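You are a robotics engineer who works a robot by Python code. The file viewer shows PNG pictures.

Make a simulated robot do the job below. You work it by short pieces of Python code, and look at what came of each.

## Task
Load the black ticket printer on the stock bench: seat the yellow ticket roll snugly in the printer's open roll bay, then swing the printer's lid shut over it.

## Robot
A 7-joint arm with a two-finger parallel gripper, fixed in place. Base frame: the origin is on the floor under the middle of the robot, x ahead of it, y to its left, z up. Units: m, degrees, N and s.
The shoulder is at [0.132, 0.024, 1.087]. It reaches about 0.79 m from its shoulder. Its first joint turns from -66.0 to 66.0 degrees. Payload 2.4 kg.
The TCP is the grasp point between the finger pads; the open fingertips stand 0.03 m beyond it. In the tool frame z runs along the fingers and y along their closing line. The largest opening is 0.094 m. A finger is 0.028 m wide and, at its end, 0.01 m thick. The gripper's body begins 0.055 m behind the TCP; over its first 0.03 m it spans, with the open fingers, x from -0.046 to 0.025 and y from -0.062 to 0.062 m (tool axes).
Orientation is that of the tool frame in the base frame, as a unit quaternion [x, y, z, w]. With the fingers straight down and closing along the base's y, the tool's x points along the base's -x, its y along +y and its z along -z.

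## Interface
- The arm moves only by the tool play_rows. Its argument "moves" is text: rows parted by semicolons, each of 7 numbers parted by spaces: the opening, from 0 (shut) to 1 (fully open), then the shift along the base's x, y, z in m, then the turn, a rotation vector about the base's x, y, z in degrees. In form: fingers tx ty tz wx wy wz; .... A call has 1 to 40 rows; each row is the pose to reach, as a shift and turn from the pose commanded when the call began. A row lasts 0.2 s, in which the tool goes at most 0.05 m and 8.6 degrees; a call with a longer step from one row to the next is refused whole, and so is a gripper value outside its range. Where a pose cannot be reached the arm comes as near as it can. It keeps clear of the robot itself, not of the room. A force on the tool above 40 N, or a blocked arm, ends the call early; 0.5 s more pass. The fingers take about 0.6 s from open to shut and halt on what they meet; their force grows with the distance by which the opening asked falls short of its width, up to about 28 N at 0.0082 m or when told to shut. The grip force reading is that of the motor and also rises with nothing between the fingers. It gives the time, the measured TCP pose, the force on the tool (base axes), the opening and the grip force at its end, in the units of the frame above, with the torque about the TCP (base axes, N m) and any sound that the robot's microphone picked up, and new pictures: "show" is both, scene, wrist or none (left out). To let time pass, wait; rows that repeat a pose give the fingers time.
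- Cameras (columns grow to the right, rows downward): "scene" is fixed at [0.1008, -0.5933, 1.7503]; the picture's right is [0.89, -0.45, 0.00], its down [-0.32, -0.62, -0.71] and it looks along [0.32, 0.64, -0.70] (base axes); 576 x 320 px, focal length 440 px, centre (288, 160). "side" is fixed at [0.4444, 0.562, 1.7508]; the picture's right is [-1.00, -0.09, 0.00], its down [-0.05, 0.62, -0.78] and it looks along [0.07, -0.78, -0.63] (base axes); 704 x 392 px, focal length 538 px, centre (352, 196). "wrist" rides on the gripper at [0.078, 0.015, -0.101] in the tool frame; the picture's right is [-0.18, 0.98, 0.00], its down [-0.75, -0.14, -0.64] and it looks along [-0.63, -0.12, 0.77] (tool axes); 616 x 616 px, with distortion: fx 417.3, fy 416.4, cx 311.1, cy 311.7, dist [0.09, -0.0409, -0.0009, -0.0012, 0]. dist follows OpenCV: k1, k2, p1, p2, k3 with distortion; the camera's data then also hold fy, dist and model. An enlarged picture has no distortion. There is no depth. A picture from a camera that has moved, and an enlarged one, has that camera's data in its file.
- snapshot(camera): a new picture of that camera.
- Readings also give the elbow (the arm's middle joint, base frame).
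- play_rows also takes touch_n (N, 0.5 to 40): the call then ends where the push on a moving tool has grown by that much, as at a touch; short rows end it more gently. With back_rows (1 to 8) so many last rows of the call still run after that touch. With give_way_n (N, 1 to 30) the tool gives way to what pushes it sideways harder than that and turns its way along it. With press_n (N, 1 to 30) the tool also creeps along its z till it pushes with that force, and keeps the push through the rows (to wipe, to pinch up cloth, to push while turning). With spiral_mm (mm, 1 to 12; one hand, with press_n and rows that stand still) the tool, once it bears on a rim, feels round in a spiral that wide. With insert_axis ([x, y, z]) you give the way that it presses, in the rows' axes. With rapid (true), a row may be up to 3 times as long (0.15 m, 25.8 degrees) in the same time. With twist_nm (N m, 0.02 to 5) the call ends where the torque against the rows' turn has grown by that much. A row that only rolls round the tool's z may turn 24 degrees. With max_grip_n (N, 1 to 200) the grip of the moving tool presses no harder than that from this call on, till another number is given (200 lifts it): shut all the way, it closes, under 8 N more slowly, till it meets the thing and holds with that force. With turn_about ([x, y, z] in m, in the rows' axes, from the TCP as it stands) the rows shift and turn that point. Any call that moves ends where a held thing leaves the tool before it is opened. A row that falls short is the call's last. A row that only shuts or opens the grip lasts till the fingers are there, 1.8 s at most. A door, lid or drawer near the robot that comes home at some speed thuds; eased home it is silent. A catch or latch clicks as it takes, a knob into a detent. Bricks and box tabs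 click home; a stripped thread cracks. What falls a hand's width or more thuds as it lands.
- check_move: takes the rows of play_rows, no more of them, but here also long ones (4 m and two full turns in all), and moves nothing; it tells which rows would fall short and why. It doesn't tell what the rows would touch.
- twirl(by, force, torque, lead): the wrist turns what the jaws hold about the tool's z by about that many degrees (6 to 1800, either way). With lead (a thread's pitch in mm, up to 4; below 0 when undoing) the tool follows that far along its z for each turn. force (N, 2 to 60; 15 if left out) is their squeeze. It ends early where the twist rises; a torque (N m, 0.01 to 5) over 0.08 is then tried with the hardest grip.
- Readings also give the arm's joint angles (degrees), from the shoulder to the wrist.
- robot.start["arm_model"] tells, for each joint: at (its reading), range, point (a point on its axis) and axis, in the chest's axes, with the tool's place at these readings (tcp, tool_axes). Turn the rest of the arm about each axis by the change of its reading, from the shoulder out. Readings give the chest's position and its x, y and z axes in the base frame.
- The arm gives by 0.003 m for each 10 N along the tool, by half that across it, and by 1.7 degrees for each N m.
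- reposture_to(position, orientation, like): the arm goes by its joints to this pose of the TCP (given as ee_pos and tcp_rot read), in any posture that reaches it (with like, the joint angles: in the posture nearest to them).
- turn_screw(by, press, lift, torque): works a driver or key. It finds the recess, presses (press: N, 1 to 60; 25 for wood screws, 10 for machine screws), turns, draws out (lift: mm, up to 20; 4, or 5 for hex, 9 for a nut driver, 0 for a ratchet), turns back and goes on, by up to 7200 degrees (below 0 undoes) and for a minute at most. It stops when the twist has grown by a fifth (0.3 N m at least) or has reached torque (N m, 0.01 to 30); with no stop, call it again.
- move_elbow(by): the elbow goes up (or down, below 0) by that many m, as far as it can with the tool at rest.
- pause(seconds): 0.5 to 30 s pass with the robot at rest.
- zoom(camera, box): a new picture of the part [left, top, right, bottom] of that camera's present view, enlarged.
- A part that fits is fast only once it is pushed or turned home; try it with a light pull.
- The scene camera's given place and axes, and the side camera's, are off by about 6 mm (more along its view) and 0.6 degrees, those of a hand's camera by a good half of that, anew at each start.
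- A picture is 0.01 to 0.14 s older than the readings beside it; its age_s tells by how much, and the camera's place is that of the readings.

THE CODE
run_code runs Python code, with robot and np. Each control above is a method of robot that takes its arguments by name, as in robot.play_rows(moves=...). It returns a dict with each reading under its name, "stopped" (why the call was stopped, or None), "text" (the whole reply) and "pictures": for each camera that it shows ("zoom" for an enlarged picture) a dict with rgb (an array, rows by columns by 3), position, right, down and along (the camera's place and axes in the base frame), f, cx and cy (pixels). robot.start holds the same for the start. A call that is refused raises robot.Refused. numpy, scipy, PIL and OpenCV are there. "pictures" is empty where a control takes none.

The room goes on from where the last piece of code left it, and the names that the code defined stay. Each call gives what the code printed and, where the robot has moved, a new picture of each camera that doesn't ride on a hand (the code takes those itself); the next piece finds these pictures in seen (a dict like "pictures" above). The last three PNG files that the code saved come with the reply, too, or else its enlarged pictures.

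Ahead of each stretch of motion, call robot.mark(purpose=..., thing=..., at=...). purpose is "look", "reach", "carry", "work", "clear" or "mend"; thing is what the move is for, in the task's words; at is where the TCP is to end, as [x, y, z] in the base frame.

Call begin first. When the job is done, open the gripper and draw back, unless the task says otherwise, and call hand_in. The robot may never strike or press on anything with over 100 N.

Request:
begin()

```text
The code runs in /workdir/runs/start0.
clock: 0.0
ee_pos: [0.4212, 0.1002, 1.3133]
tcp_rot: [0.0, 1.0, 0.0, 0.0]
force: [-0.3, -0.4, -0.6]
torque: [-0.02, -0.01, -0.02]
gripper_width: 0.0943
grasp_force: 0.1
joint angles: [-10.2, -4.5, 4.7, 68.7, 0.0, 106.6, 14.8]
elbow: [0.1788, 0.0379, 1.4061]
chest position: [-0.0001, 0.0008, 1.1196]
chest axes: [[1.0, -0.0002, 0.0], [0.0002, 1.0, 0.0], [0.0, 0.0, 1.0]]
at 0 s; pictures: scene, side
```

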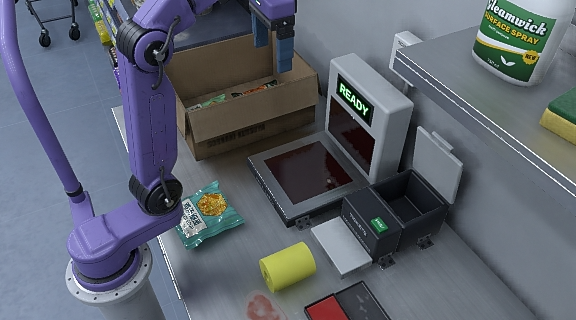

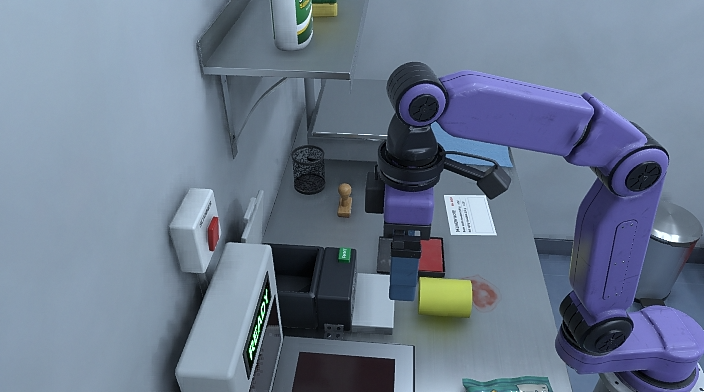

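```python
print(robot.start.keys())
print(robot.start['text'])
print(robot.start['arm_model'])
from PIL import Image
def save(p,n): Image.fromarray(p['rgb']).save(n)
z1=robot.zoom(camera='scene',box=[300,110,480,290]); 
print(z1['text'])
z1=z1['pictures']['zoom']; save(z1,'a.png')
z2=robot.zoom(camera='side',box=[225,175,415,365])['pictures']['zoom']; save(z2,'b.png')
w=robot.snapshot(camera='wrist')['pictures']['wrist']; save(w,'c.png')
for p in (z1,z2,w): print({k:v for k,v in p.items() if k!='rgb'},p['rgb'].shape)
```

```text
dict_keys(['stopped', 'text', 'clock', 'ee_pos', 'tcp_rot', 'force', 'torque', 'gripper_width', 'grasp_force', 'joint angles', 'elbow', 'chest position', 'chest axes', 'pictures', 'arm_model'])
clock: 0.0
ee_pos: [0.4212, 0.1002, 1.3133]
tcp_rot: [0.0, 1.0, 0.0, 0.0]
force: [-0.3, -0.4, -0.6]
torque: [-0.02, -0.01, -0.02]
gripper_width: 0.0943
grasp_force: 0.1
joint angles: [-10.2, -4.5, 4.7, 68.7, 0.0, 106.6, 14.8]
elbow: [0.1788, 0.0379, 1.4061]
chest position: [-0.0001, 0.0008, 1.1196]
chest axes: [[1.0, -0.0002, 0.0], [0.0002, 1.0, 0.0], [0.0, 0.0, 1.0]]
{'at': [-10.2, -4.54, 4.68, 68.72, 0.0, 106.6, 14.76], 'range': [[-64.0, 64.0], [-129.0, 129.0], [-84.0, 118.0], [2.0, 147.0], [-164.0, 164.0], [-115.0, 115.0], [-172.0, 172.0]], 'point': [[0.0, 0.0, -0.113], [0.1319, 0.0237, -0.033], [0.1319, 0.0237, 0.0], [0.1804, 0.0365, 0.2881], [0.2528, 0.0556, 0.338], [0.4222, 0.1001, 0.3903], [0.4222, 0.1001, 0.3273]], 'axis': [[0.0, 0.0, -1.0], [0.0, 0.0, -1.0], [-0.2545, 0.9671, 0.0], [-0.2545, 0.9671, 0.0], [0.9268, 0.2439, 0.2857], [-0.2545, 0.9671, -0.0001], [0.0, -0.0001, -1.0]], 'slides': [False, False, False, False, False, False, False], 'tcp': [0.4222, 0.1001, 0.1923], 'tool_axes': [[-1.0, 0.0002, 0.0], [0.0002, 1.0, -0.0001], [0.0, -0.0001,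 -1.0]]}
1.78 times; it has an f, cx and cy of its own
{'position': array([ 0.1008, -0.5933,  1.7503]), 'right': array([ 0.8911, -0.4538,  0.    ]), 'down': array([-0.3175, -0.6235, -0.7145]), 'along': array([ 0.3242,  0.6367, -0.6996]), 'f': 781.5, 'cx': 106.7, 'cy': 88.9, 'age_s': 0.044} (320, 576, 3)
{'position': array([0.4444, 0.562 , 1.7508]), 'right': array([-0.9963, -0.0854,  0.    ]), 'down': array([-0.0534,  0.6231, -0.7803]), 'along': array([ 0.0666, -0.7774, -0.6254]), 'f': 1111.0, 'cx': 418.0, 'cy': 43.3, 'age_s': 0.019} (392, 704, 3)
{'position': array([0.3448, 0.1147, 1.4137]), 'right': array([ 0.1845,  0.9828, -0.0012]), 'down': array([ 0.7528, -0.1405,  0.643 ]), 'along': array([ 0.6318, -0.1195, -0.7659]), 'f': 417.3, 'cx': 311.1, 'cy': 311.7, 'fy': 416.4, 'dist': array([ 0.09  , -0.0409, -0.0009, -0.0012,  0.    ]), 'model': 'radial', 'age_s': 0.027} (616, 616, 3)
at 0 s; pictures: a.png, b.png, c.png
```

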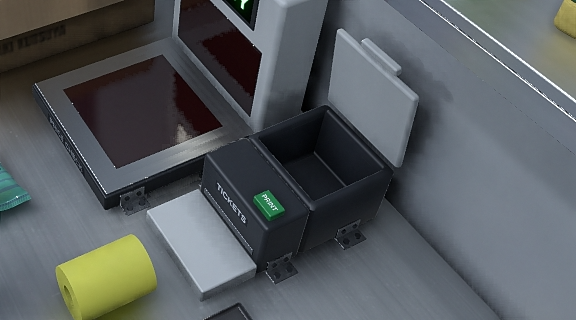

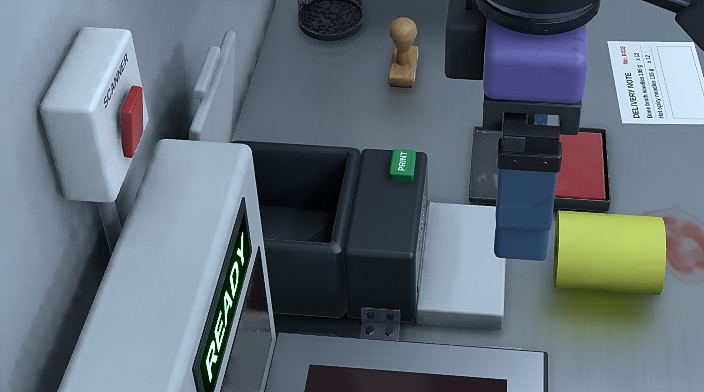

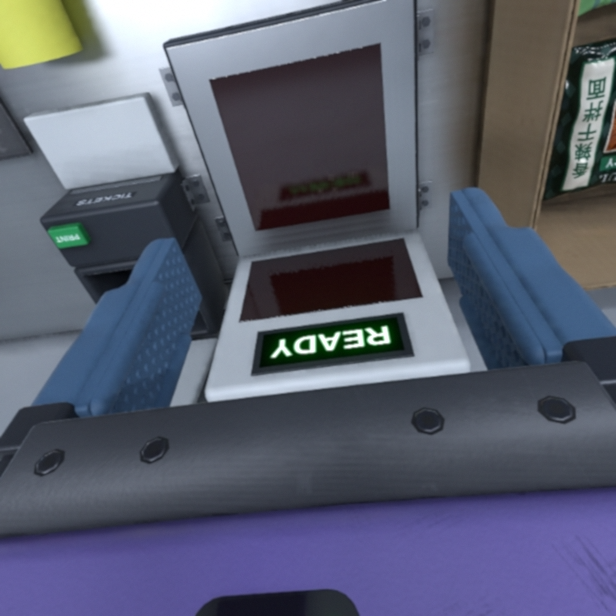

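```python
import cv2
def zm(cam,box,name=None,up=2):
    p=robot.zoom(camera=cam,box=box)['pictures']['zoom']
    p=dict(p)
    if up!=1:
        p['rgb']=cv2.resize(p['rgb'],None,fx=up,fy=up,interpolation=cv2.INTER_CUBIC)
        p['f']=p['f']*up; p['cx']=(p['cx'])*up; p['cy']=(p['cy'])*up
    if name: save(p,name)
    return p
def gam(p,name,g=0.6):
    Image.fromarray((255*(p['rgb']/255.)**g).astype(np.uint8)).save(name)
s1=zm('scene',[320,160,482,250]); gam(s1,'a.png')
d1=zm('side',[235,235,433,345]); gam(d1,'b.png')
s2=zm('scene',[360,120,522,210]); gam(s2,'c.png',0.8)
for p in (s1,d1,s2): print({k:v for k,v in p.items() if k!='rgb'},p['rgb'].shape)
```

```text
{'position': array([ 0.1008, -0.5933,  1.7503]), 'right': array([ 0.8911, -0.4538,  0.    ]), 'down': array([-0.3175, -0.6235, -0.7145]), 'along': array([ 0.3242,  0.6367, -0.6996]), 'f': 3126.0, 'cx': -227.6, 'cy': 0.0, 'age_s': 0.044} (640, 1152, 3)
{'position': array([0.4444, 0.562 , 1.7508]), 'right': array([-0.9963, -0.0854,  0.    ]), 'down': array([-0.0534,  0.6231, -0.7803]), 'along': array([ 0.0666, -0.7774, -0.6254]), 'f': 3829.4, 'cx': 832.0, 'cy': -276.4, 'age_s': 0.019} (784, 1408, 3)
{'position': array([ 0.1008, -0.5933,  1.7503]), 'right': array([ 0.8911, -0.4538,  0.    ]), 'down': array([-0.3175, -0.6235, -0.7145]), 'along': array([ 0.3242,  0.6367, -0.6996]), 'f': 3126.0, 'cx': -512.0, 'cy': 284.4, 'age_s': 0.044} (640, 1152, 3)
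at 0 s; pictures: a.png, b.png, c.png
```

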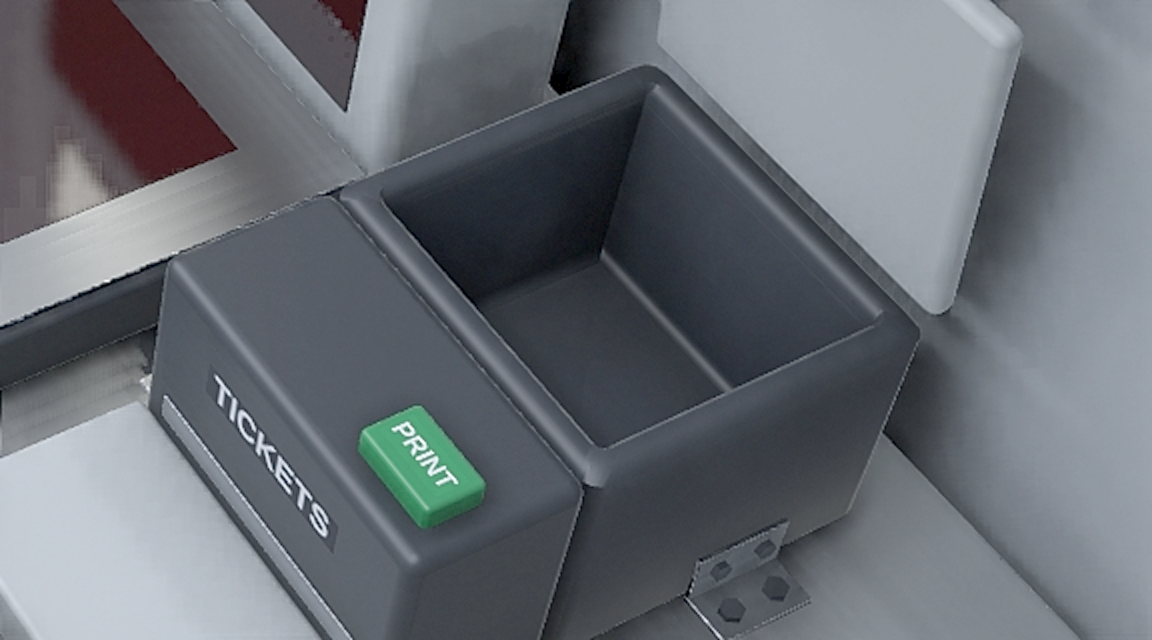

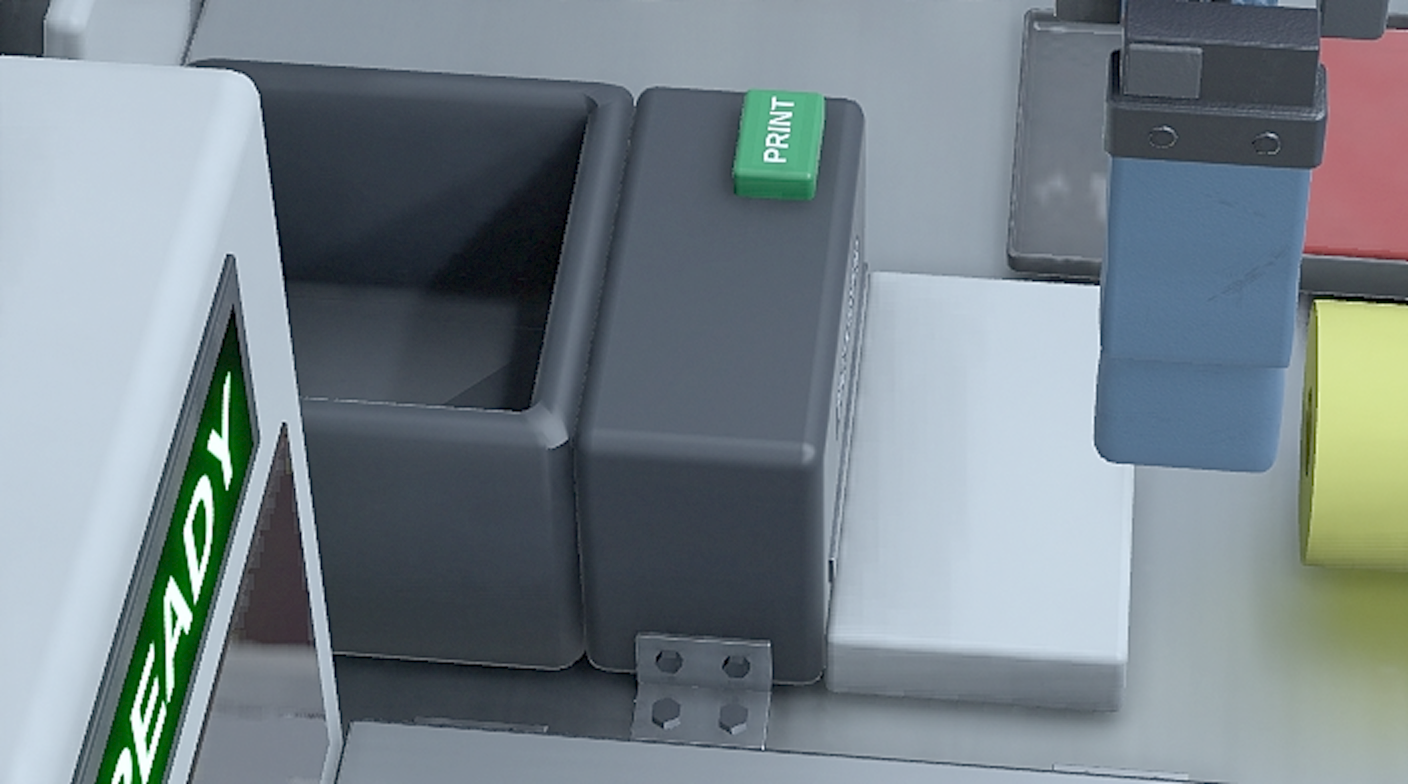

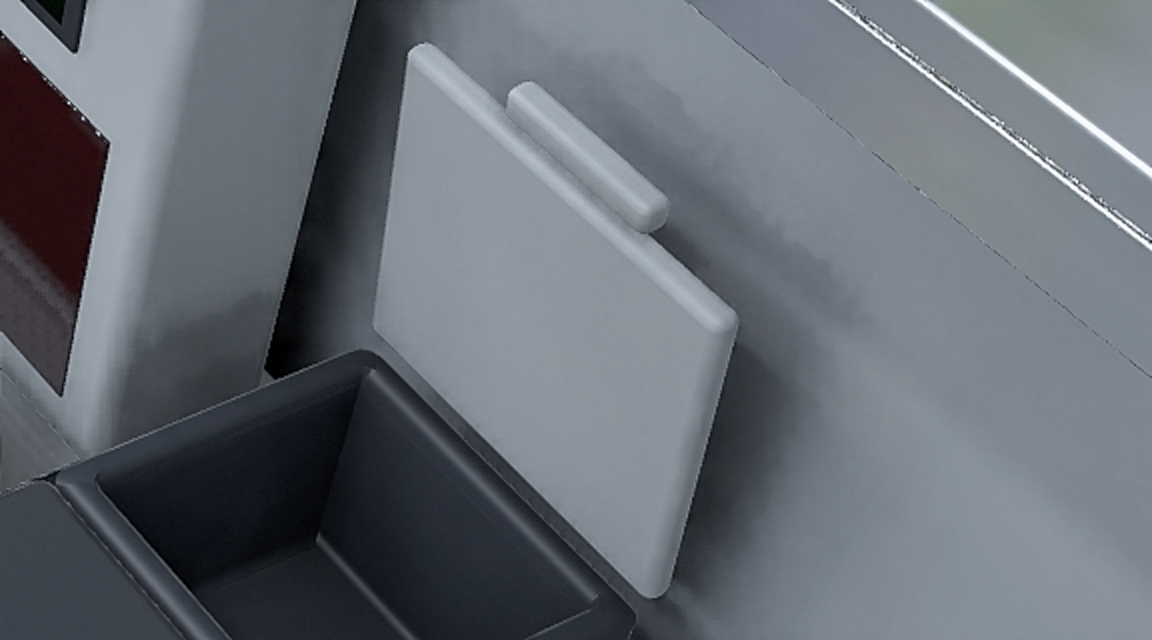

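```python
s3=zm('scene',[235,220,397,310]); gam(s3,'a.png',1)
d2=zm('side',[200,170,362,260]); gam(d2,'b.png',1)
d3=zm('side',[365,255,527,345]); gam(d3,'c.png',1)
for p in (s3,d2,d3): print({k:v for k,v in p.items() if k!='rgb'},p['rgb'].shape)
```

```text
{'position': array([ 0.1008, -0.5933,  1.7503]), 'right': array([ 0.8911, -0.4538,  0.    ]), 'down': array([-0.3175, -0.6235, -0.7145]), 'along': array([ 0.3242,  0.6367, -0.6996]), 'f': 3126.0, 'cx': 376.8, 'cy': -426.6, 'age_s': 0.044} (640, 1152, 3)
{'position': array([0.4444, 0.562 , 1.7508]), 'right': array([-0.9963, -0.0854,  0.    ]), 'down': array([-0.0534,  0.6231, -0.7803]), 'along': array([ 0.0666, -0.7774, -0.6254]), 'f': 4680.4, 'cx': 1321.0, 'cy': 226.8, 'age_s': 0.019} (784, 1408, 3)
{'position': array([0.4444, 0.562 , 1.7508]), 'right': array([-0.9963, -0.0854,  0.    ]), 'down': array([-0.0534,  0.6231, -0.7803]), 'along': array([ 0.0666, -0.7774, -0.6254]), 'f': 4680.4, 'cx': -113.0, 'cy': -512.0, 'age_s': 0.019} (784, 1408, 3)
at 0 s; pictures: a.png, b.png, c.png
```

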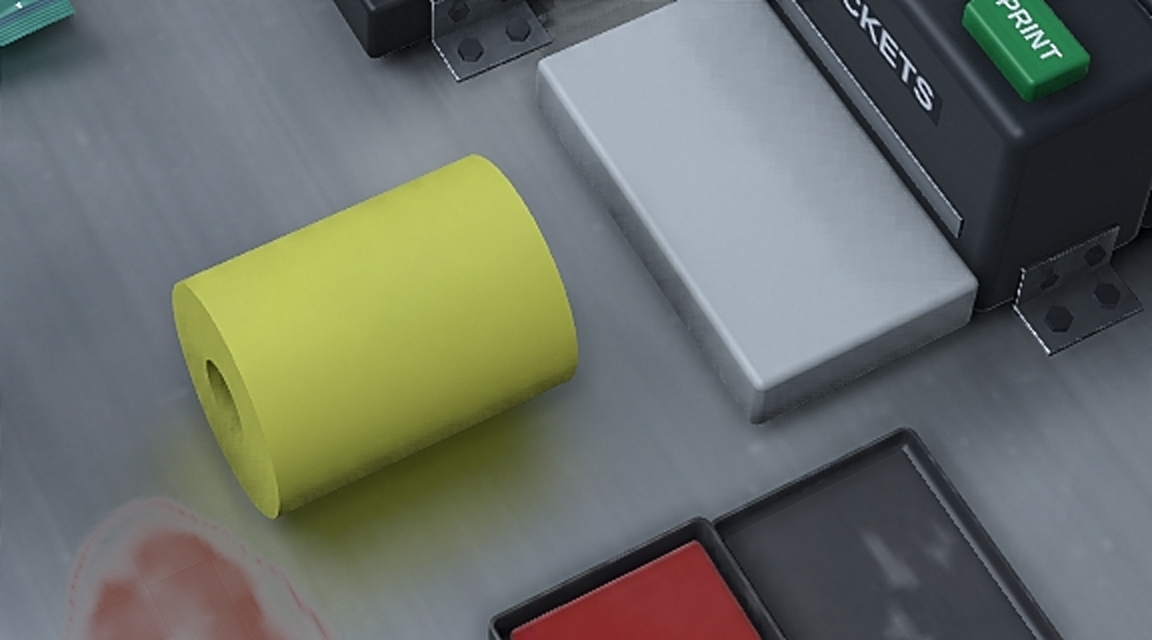

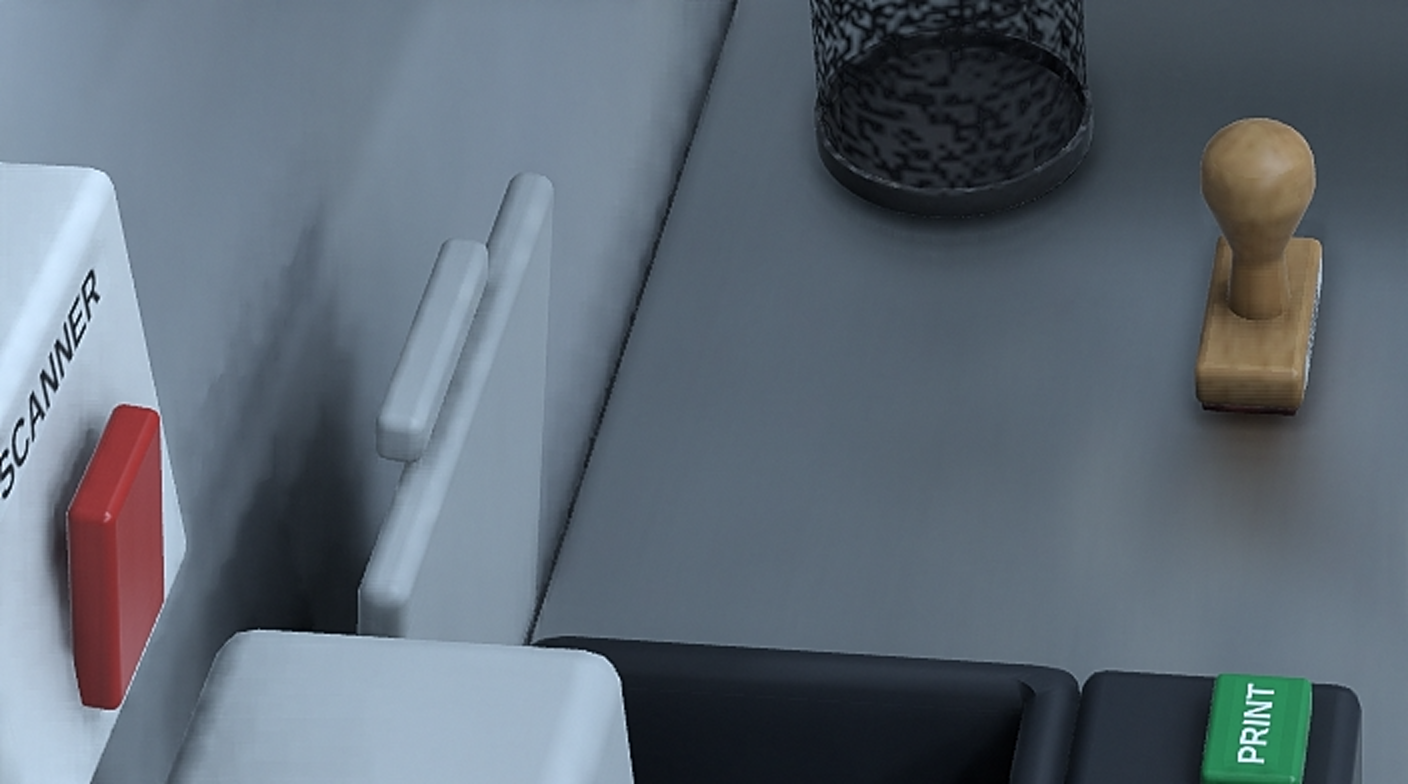

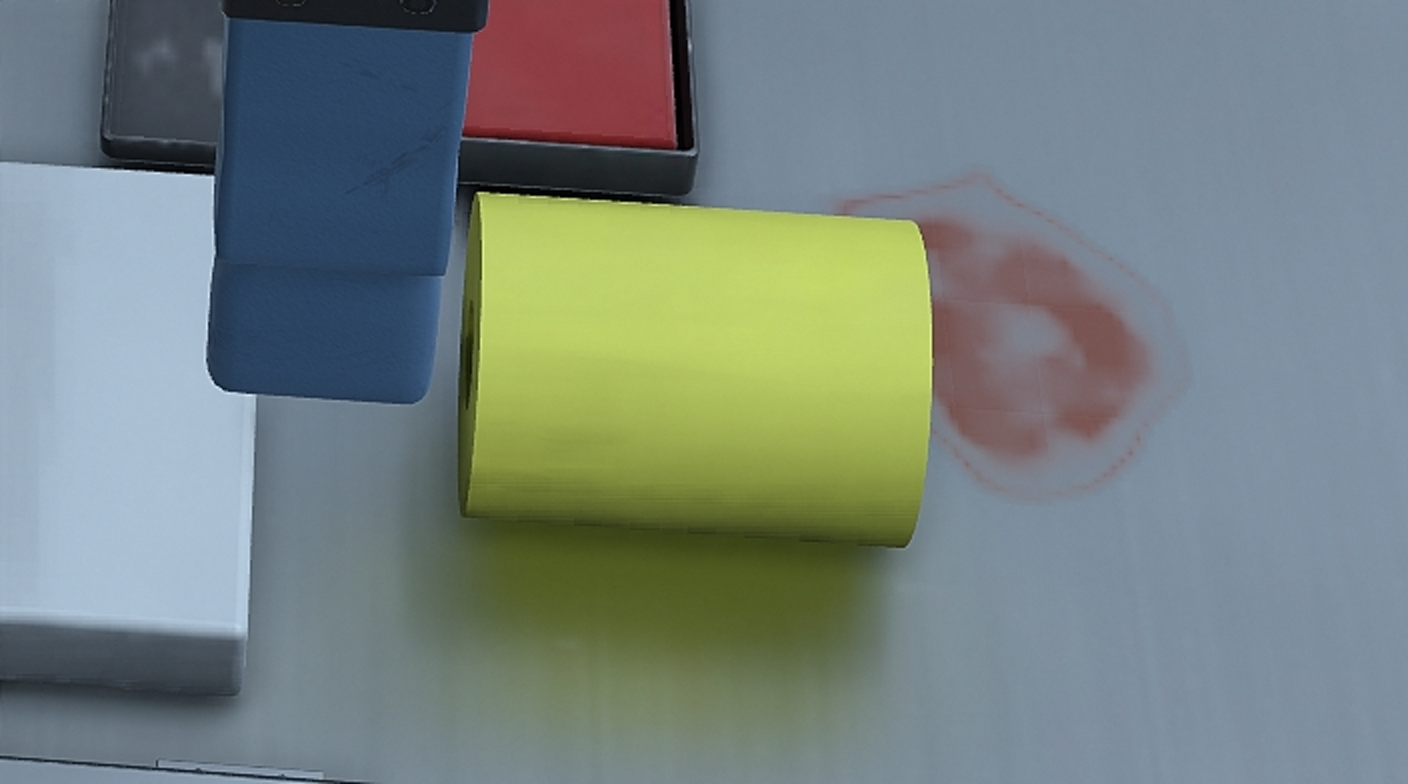

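```python
from scipy.optimize import least_squares
from scipy.spatial.transform import Rotation as R
def ray(p,u,v):
    if 'dist' in p and p.get('dist') is not None:
        K=np.array([[p['f'],0,p['cx']],[0,p['fy'],p['cy']],[0,0,1]])
        x,y=cv2.undistortPoints(np.array([[[u,v]]],float),K,np.array(p['dist']))[0,0]
    else:
        x=(u-p['cx'])/p['f']; y=(v-p['cy'])/p['f']
    d=p['along']+x*p['right']+y*p['down']
    return np.array(p['position']),d/np.linalg.norm(d)
def proj(p,X):
    X=np.atleast_2d(X)-p['position']
    c=np.stack([X@p['right'],X@p['down'],X@p['along']],1)
    if 'dist' in p and p.get('dist') is not None:
        K=np.array([[p['f'],0,p['cx']],[0,p['fy'],p['cy']],[0,0,1]])
        return cv2.projectPoints(c,np.zeros(3),np.zeros(3),K,np.array(p['dist']))[0][:,0]
    return np.stack([p['cx']+p['f']*c[:,0]/c[:,2],p['cy']+p['f']*c[:,1]/c[:,2]],1)
def tri(*obs):
    A=np.zeros((3,3));b=np.zeros(3);rs=[]
    for p,u,v in obs:
        o,d=ray(p,u,v);M=np.eye(3)-np.outer(d,d);A+=M;b+=M@o;rs.append((o,M))
    X=np.linalg.solve(A,b)
    return X.round(4),[round(float(np.linalg.norm(M@(X-o))),4) for o,M in rs]
def onz(p,u,v,z):
    o,d=ray(p,u,v);return (o+d*(z-o[2])/d[2]).round(4)
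w0=w
print('bay FL',tri((s1,381,192),(d1,536,404)))
print('bay FR',tri((s1,603,449),(d1,592,99)))
print('btn',tri((s1,419,405),(d1,736,172)),tri((s1,484,483),(d1,747,90)),tri((s1,426,514),(d1,824,93)),tri((s1,360,434),(d1,816,177)))
print('tray',tri((s3,541,63),(d3,245,630)),tri((s3,541,63),(d3,245,630),(w0,147,94)))
print('lid top -y',tri((s2,728,318),(d2,532,180)))
print('lid top +y',tri((s2,420,48),(d2,382,595)))
print('tab -y',tri((s2,655,207),(d2,465,245)))
print('tab +y',tri((s2,520,88),(d2,400,425)))
print('front block corner +y',tri((s1,175,262),(d1,808,452)),tri((s1,175,262),(d1,808,452),(w0,158,201)))
print('front block corner -y',tri((s1,412,562),(d1,855,103)),tri((s1,412,562),(d1,855,103),(w0,42,219)))
```

```text
bay FL (array([ 0.5771, -0.0827,  1.006 ]), [0.0021, 0.0021])
bay FR (array([ 0.5781, -0.1962,  1.0037]), [0.0021, 0.0021])
btn (array([ 0.5341, -0.1628,  1.0123]), [0.0019, 0.0019]) (array([ 0.5344, -0.1948,  1.012 ]), [0.0019, 0.0019]) (array([ 0.5132, -0.1959,  1.0114]), [0.0019, 0.0019]) (array([ 0.5126, -0.1634,  1.0117]), [0.0019, 0.0019])
tray (array([ 0.4232, -0.0733,  0.9316]), [0.0017, 0.0017]) (array([ 0.4237, -0.0728,  0.9313]), [0.0014, 0.002, 0.001])
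lid top -y (array([ 0.6806, -0.2041,  1.138 ]), [0.0029, 0.0029])
lid top +y (array([ 0.6802, -0.0738,  1.1384]), [0.0019, 0.0019])
tab -y (array([ 0.6847, -0.1677,  1.1485]), [0.002, 0.002])
tab +y (array([ 0.6843, -0.1107,  1.1491]), [0.002, 0.002])
front block corner +y (array([ 0.5059, -0.0752,  1.0024]), [0.0009, 0.0009]) (array([ 0.506 , -0.076 ,  1.0031]), [0.0004, 0.0018, 0.0015])
front block corner -y (array([ 0.5051, -0.2027,  1.0016]), [0.0019, 0.0019]) (array([ 0.5053, -0.2033,  1.0025]), [0.0013, 0.0026, 0.0014])
at 0 s; pictures: none, as the robot has not moved
```

```python
zt=1.005
for n,uv in dict(FL=(381,192),FR=(603,449),BL=(654,84),BR=(882,315),outBR=(919,330),outBL=(650,65),outFR=(590,485)).items(): print(n,onz(s1,*uv,zt))
# floor of bay: back-left corner
o,d=ray(s1,603,253)
for z in (0.95,0.94,0.93,0.92,0.91): print(z,onz(s1,603,253,z),onz(d1,400,290,z))
print('tray bottom',[onz(d3,240,694,z) for z in (0.915,0.91,0.905,0.9)])
print('tray -y',onz(s3,760,385,0.9316),[onz(s3,757,423,z) for z in (0.915,0.91,0.905,0.9)])
def ymask(p):
    a=p['rgb'].astype(int)
    hsv=cv2.cvtColor(p['rgb'],cv2.COLOR_RGB2HSV)
    return hsv
sil_s3=[(173,290),(185,279),(330,217),(470,155),(490,162),(530,215),(560,280),(577,345),(573,377),(430,446),(278,518),(255,503),(215,438),(185,365)]
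sil_d3=[(478,193),(700,206),(912,221),(926,260),(932,340),(927,450),(916,525),(905,547),(700,533),(467,517),(459,470),(460,370),(467,250)]
def cyl_pts(c,yaw,r,L,n=360,pitch=0):
    a=np.array([np.cos(yaw)*np.cos(pitch),np.sin(yaw)*np.cos(pitch),np.sin(pitch)]);b=np.array([-np.sin(yaw),np.cos(yaw),0]);e=np.cross(a,b)
    t=np.linspace(0,2*np.pi,n,endpoint=False)
    ring=r*(np.outer(np.cos(t),b)+np.outer(np.sin(t),e))
    return np.vstack([c+a*L/2+ring,c-a*L/2+ring])
def sil_res(p,P,pts):
    h=cv2.convexHull(proj(p,P).astype(np.float32))
    return [cv2.pointPolygonTest(h,(float(u),float(v)),True) for u,v in pts]
def f(x):
    P=cyl_pts(x[:3],x[3],x[4],x[5])
    return np.r_[sil_res(s3,P+[x[6],0,0],sil_s3),sil_res(d3,P-[x[6],0,0],sil_d3)]
r=least_squares(f,[0.33,-0.1,0.945,0,0.036,0.1,0],diff_step=None,x_scale=[.01]*7,jac=lambda x:np.stack([(f(x+e*1e-4)-f(x-e*1e-4))/2e-4 for e in np.eye(7)],1))
print(r.x.round(4),np.degrees(r.x[3]),r.fun.round(1))
```

```text
FL [ 0.5802 -0.082   1.005 ]
FR [ 0.5796 -0.197   1.005 ]
BL [ 0.6887 -0.0832  1.005 ]
BR [ 0.6886 -0.1946  1.005 ]
outBR [ 0.6946 -0.2044  1.005 ]
outBL [ 0.6931 -0.0755  1.005 ]
outFR [ 0.568  -0.2059  1.005 ]
0.95 [ 0.6664 -0.1013  0.95  ] [ 0.6294 -0.1683  0.95  ]
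0.94 [ 0.6734 -0.0951  0.94  ] [ 0.6317 -0.1774  0.94  ]
0.93 [ 0.6805 -0.089   0.93  ] [ 0.634  -0.1866  0.93  ]
0.92 [ 0.6876 -0.0828  0.92  ] [ 0.6363 -0.1957  0.92  ]
0.91 [ 0.6946 -0.0767  0.91  ] [ 0.6386 -0.2048  0.91  ]
tray bottom [array([ 0.4218, -0.0683,  0.915 ]), array([ 0.4217, -0.0721,  0.91  ]), array([ 0.4216, -0.0759,  0.905 ]), array([ 0.4214, -0.0796,  0.9   ])]
tray -y [ 0.4255 -0.2056  0.9316] [array([ 0.4244, -0.2082,  0.915 ]), array([ 0.4264, -0.2059,  0.91  ]), array([ 0.4283, -0.2036,  0.905 ]), array([ 0.4302, -0.2013,  0.9   ])]
[ 0.3269 -0.1443  0.9428  0.0024  0.036   0.0967  0.0015] 0.13695962258390396 [-1.  -0.5  0.1 -1.5 -1.5 -0.7 -0.7 -1.5 -0.6 -0.3 -1.7  0.7 -1.6 -2.9
  1.   0.3  1.8  0.4  0.4  1.5  0.2 -0.3  0.9  1.6  1.2  1.3  1. ]
at 0 s; pictures: none, as the robot has not moved
```

```python
def zavg(cam,box,n=4,up=2):
    ps=[zm(cam,box,up=up) for _ in range(n)]
    p=ps[0]; p['rgb']=np.mean([q['rgb'].astype(float) for q in ps],0).round().astype(np.uint8); return p
def stretch(p,name,lo=0,hi=120,g=0.8):
    Image.fromarray((255*np.clip((p['rgb'].astype(float)-lo)/(hi-lo),0,1)**g).astype(np.uint8)).save(name)
s4=zavg('scene',[352,165,469,230]); stretch(s4,'a.png',5,90)
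d4=zavg('side',[236,238,362,308]); stretch(d4,'b.png',0,90)
s5=zavg('scene',[200,0,362,90]); gam(s5,'c.png',0.7)
for p in (s4,d4,s5): print({k:v for k,v in p.items() if k in('f','cx','cy')},p['rgb'].shape)
```

```text
{'f': 4328.4, 'cx': -630.2, 'cy': -49.2} (640, 1152, 3)
{'f': 6017.6, 'cx': 1296.2, 'cy': -468.4} (784, 1408, 3)
{'f': 3126.0, 'cx': 625.8, 'cy': 1137.8} (640, 1152, 3)
at 0 s; pictures: a.png, b.png, c.png
```

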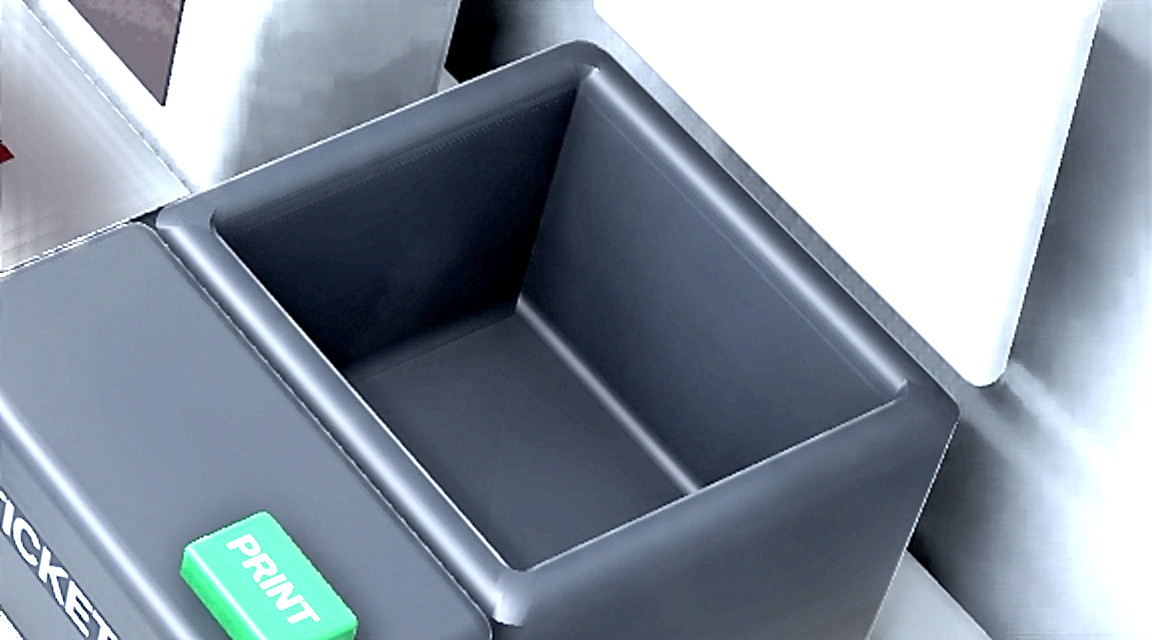

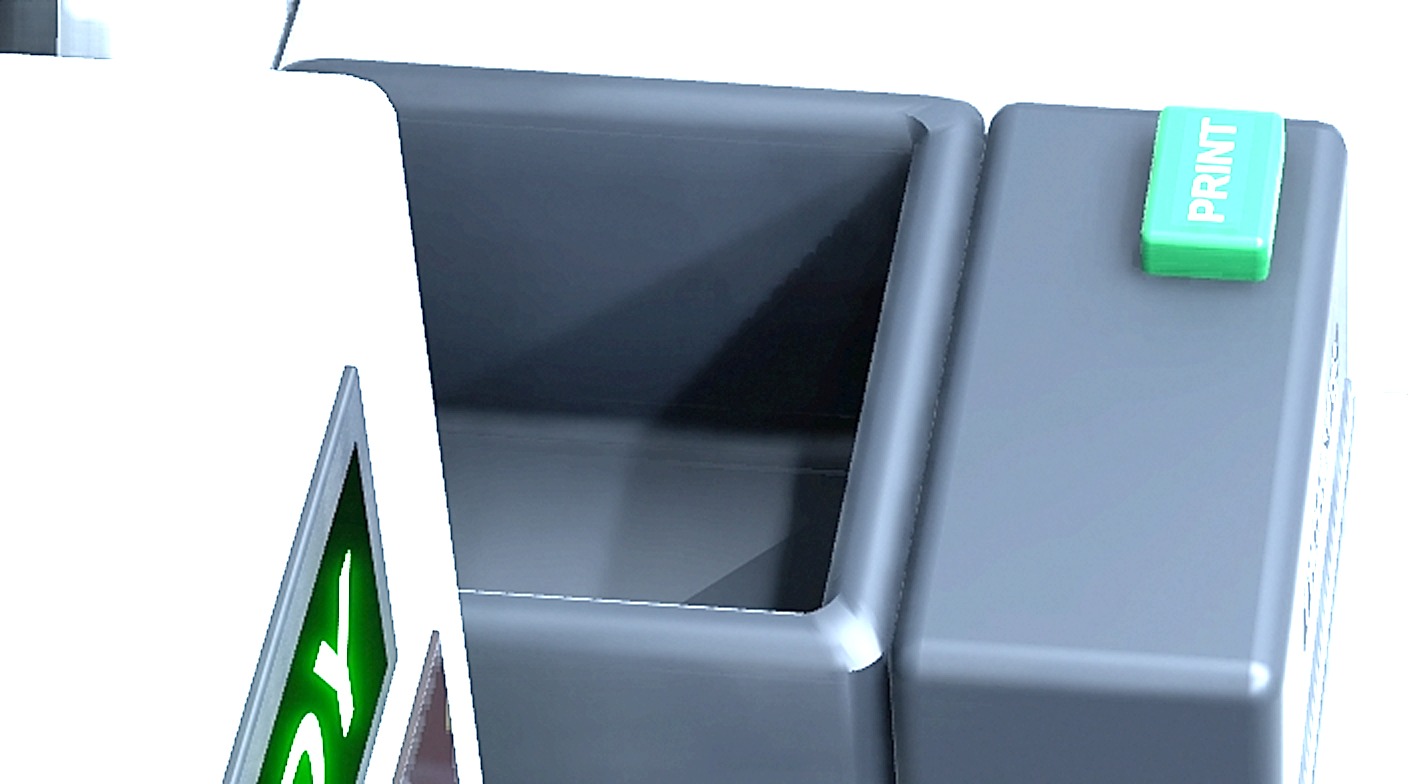

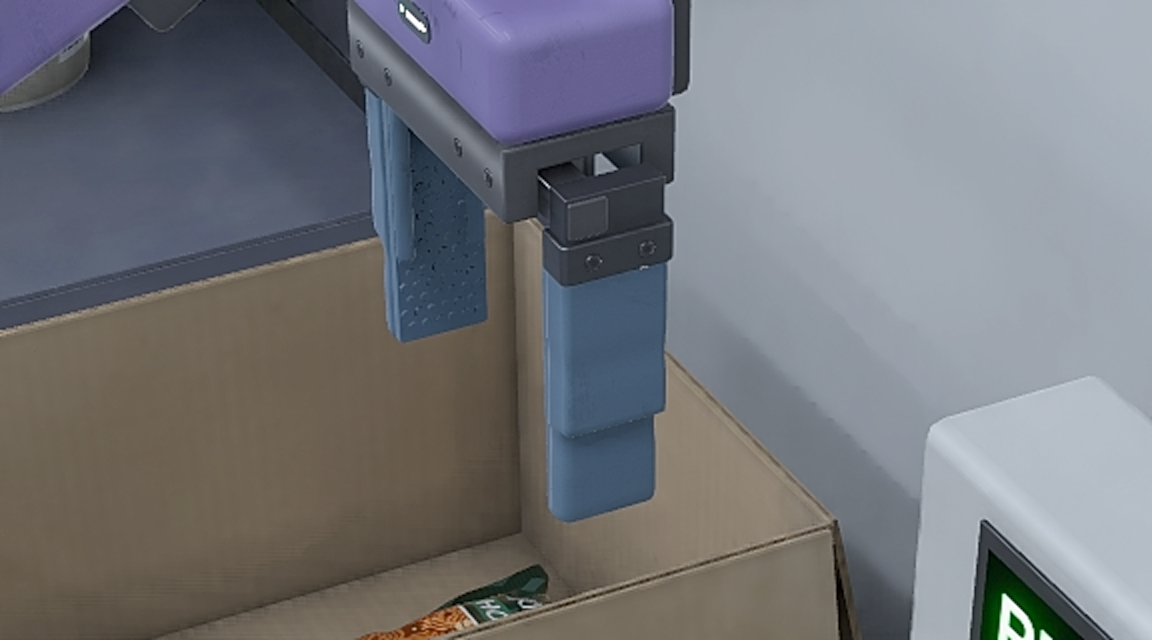

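```python
s6=zavg('scene',[200,70,470,220],up=2.5); gam(s6,'a.png',0.8)
d5=zavg('side',[220,280,420,392]); gam(d5,'b.png',0.8)
w1=zavg('wrist',[20,0,440,420]); gam(w1,'c.png',0.8)
for p in (s6,d5,w1): print({k:v for k,v in p.items() if k!='rgb'},p['rgb'].shape)
```

```text
{'position': array([ 0.1008, -0.5933,  1.7503]), 'right': array([ 0.8911, -0.4538,  0.    ]), 'down': array([-0.3175, -0.6235, -0.7145]), 'along': array([ 0.3242,  0.6367, -0.6996]), 'f': 2344.5, 'cx': 469.25, 'cy': 480.0, 'age_s': 0.044} (800, 1440, 3)
{'position': array([0.4444, 0.562 , 1.7508]), 'right': array([-0.9963, -0.0854,  0.    ]), 'down': array([-0.0534,  0.6231, -0.7803]), 'along': array([ 0.0666, -0.7774, -0.6254]), 'f': 3769.6, 'cx': 928.0, 'cy': -588.0, 'age_s': 0.019} (784, 1408, 3)
{'position': array([0.3448, 0.1147, 1.4137]), 'right': array([ 0.1845,  0.9828, -0.0012]), 'down': array([ 0.7528, -0.1405,  0.643 ]), 'along': array([ 0.6318, -0.1195, -0.7659]), 'f': 1259.8, 'cx': 847.0, 'cy': 906.8, 'age_s': 0.027} (1232, 1232, 3)
at 0 s; pictures: a.png, b.png, c.png
```

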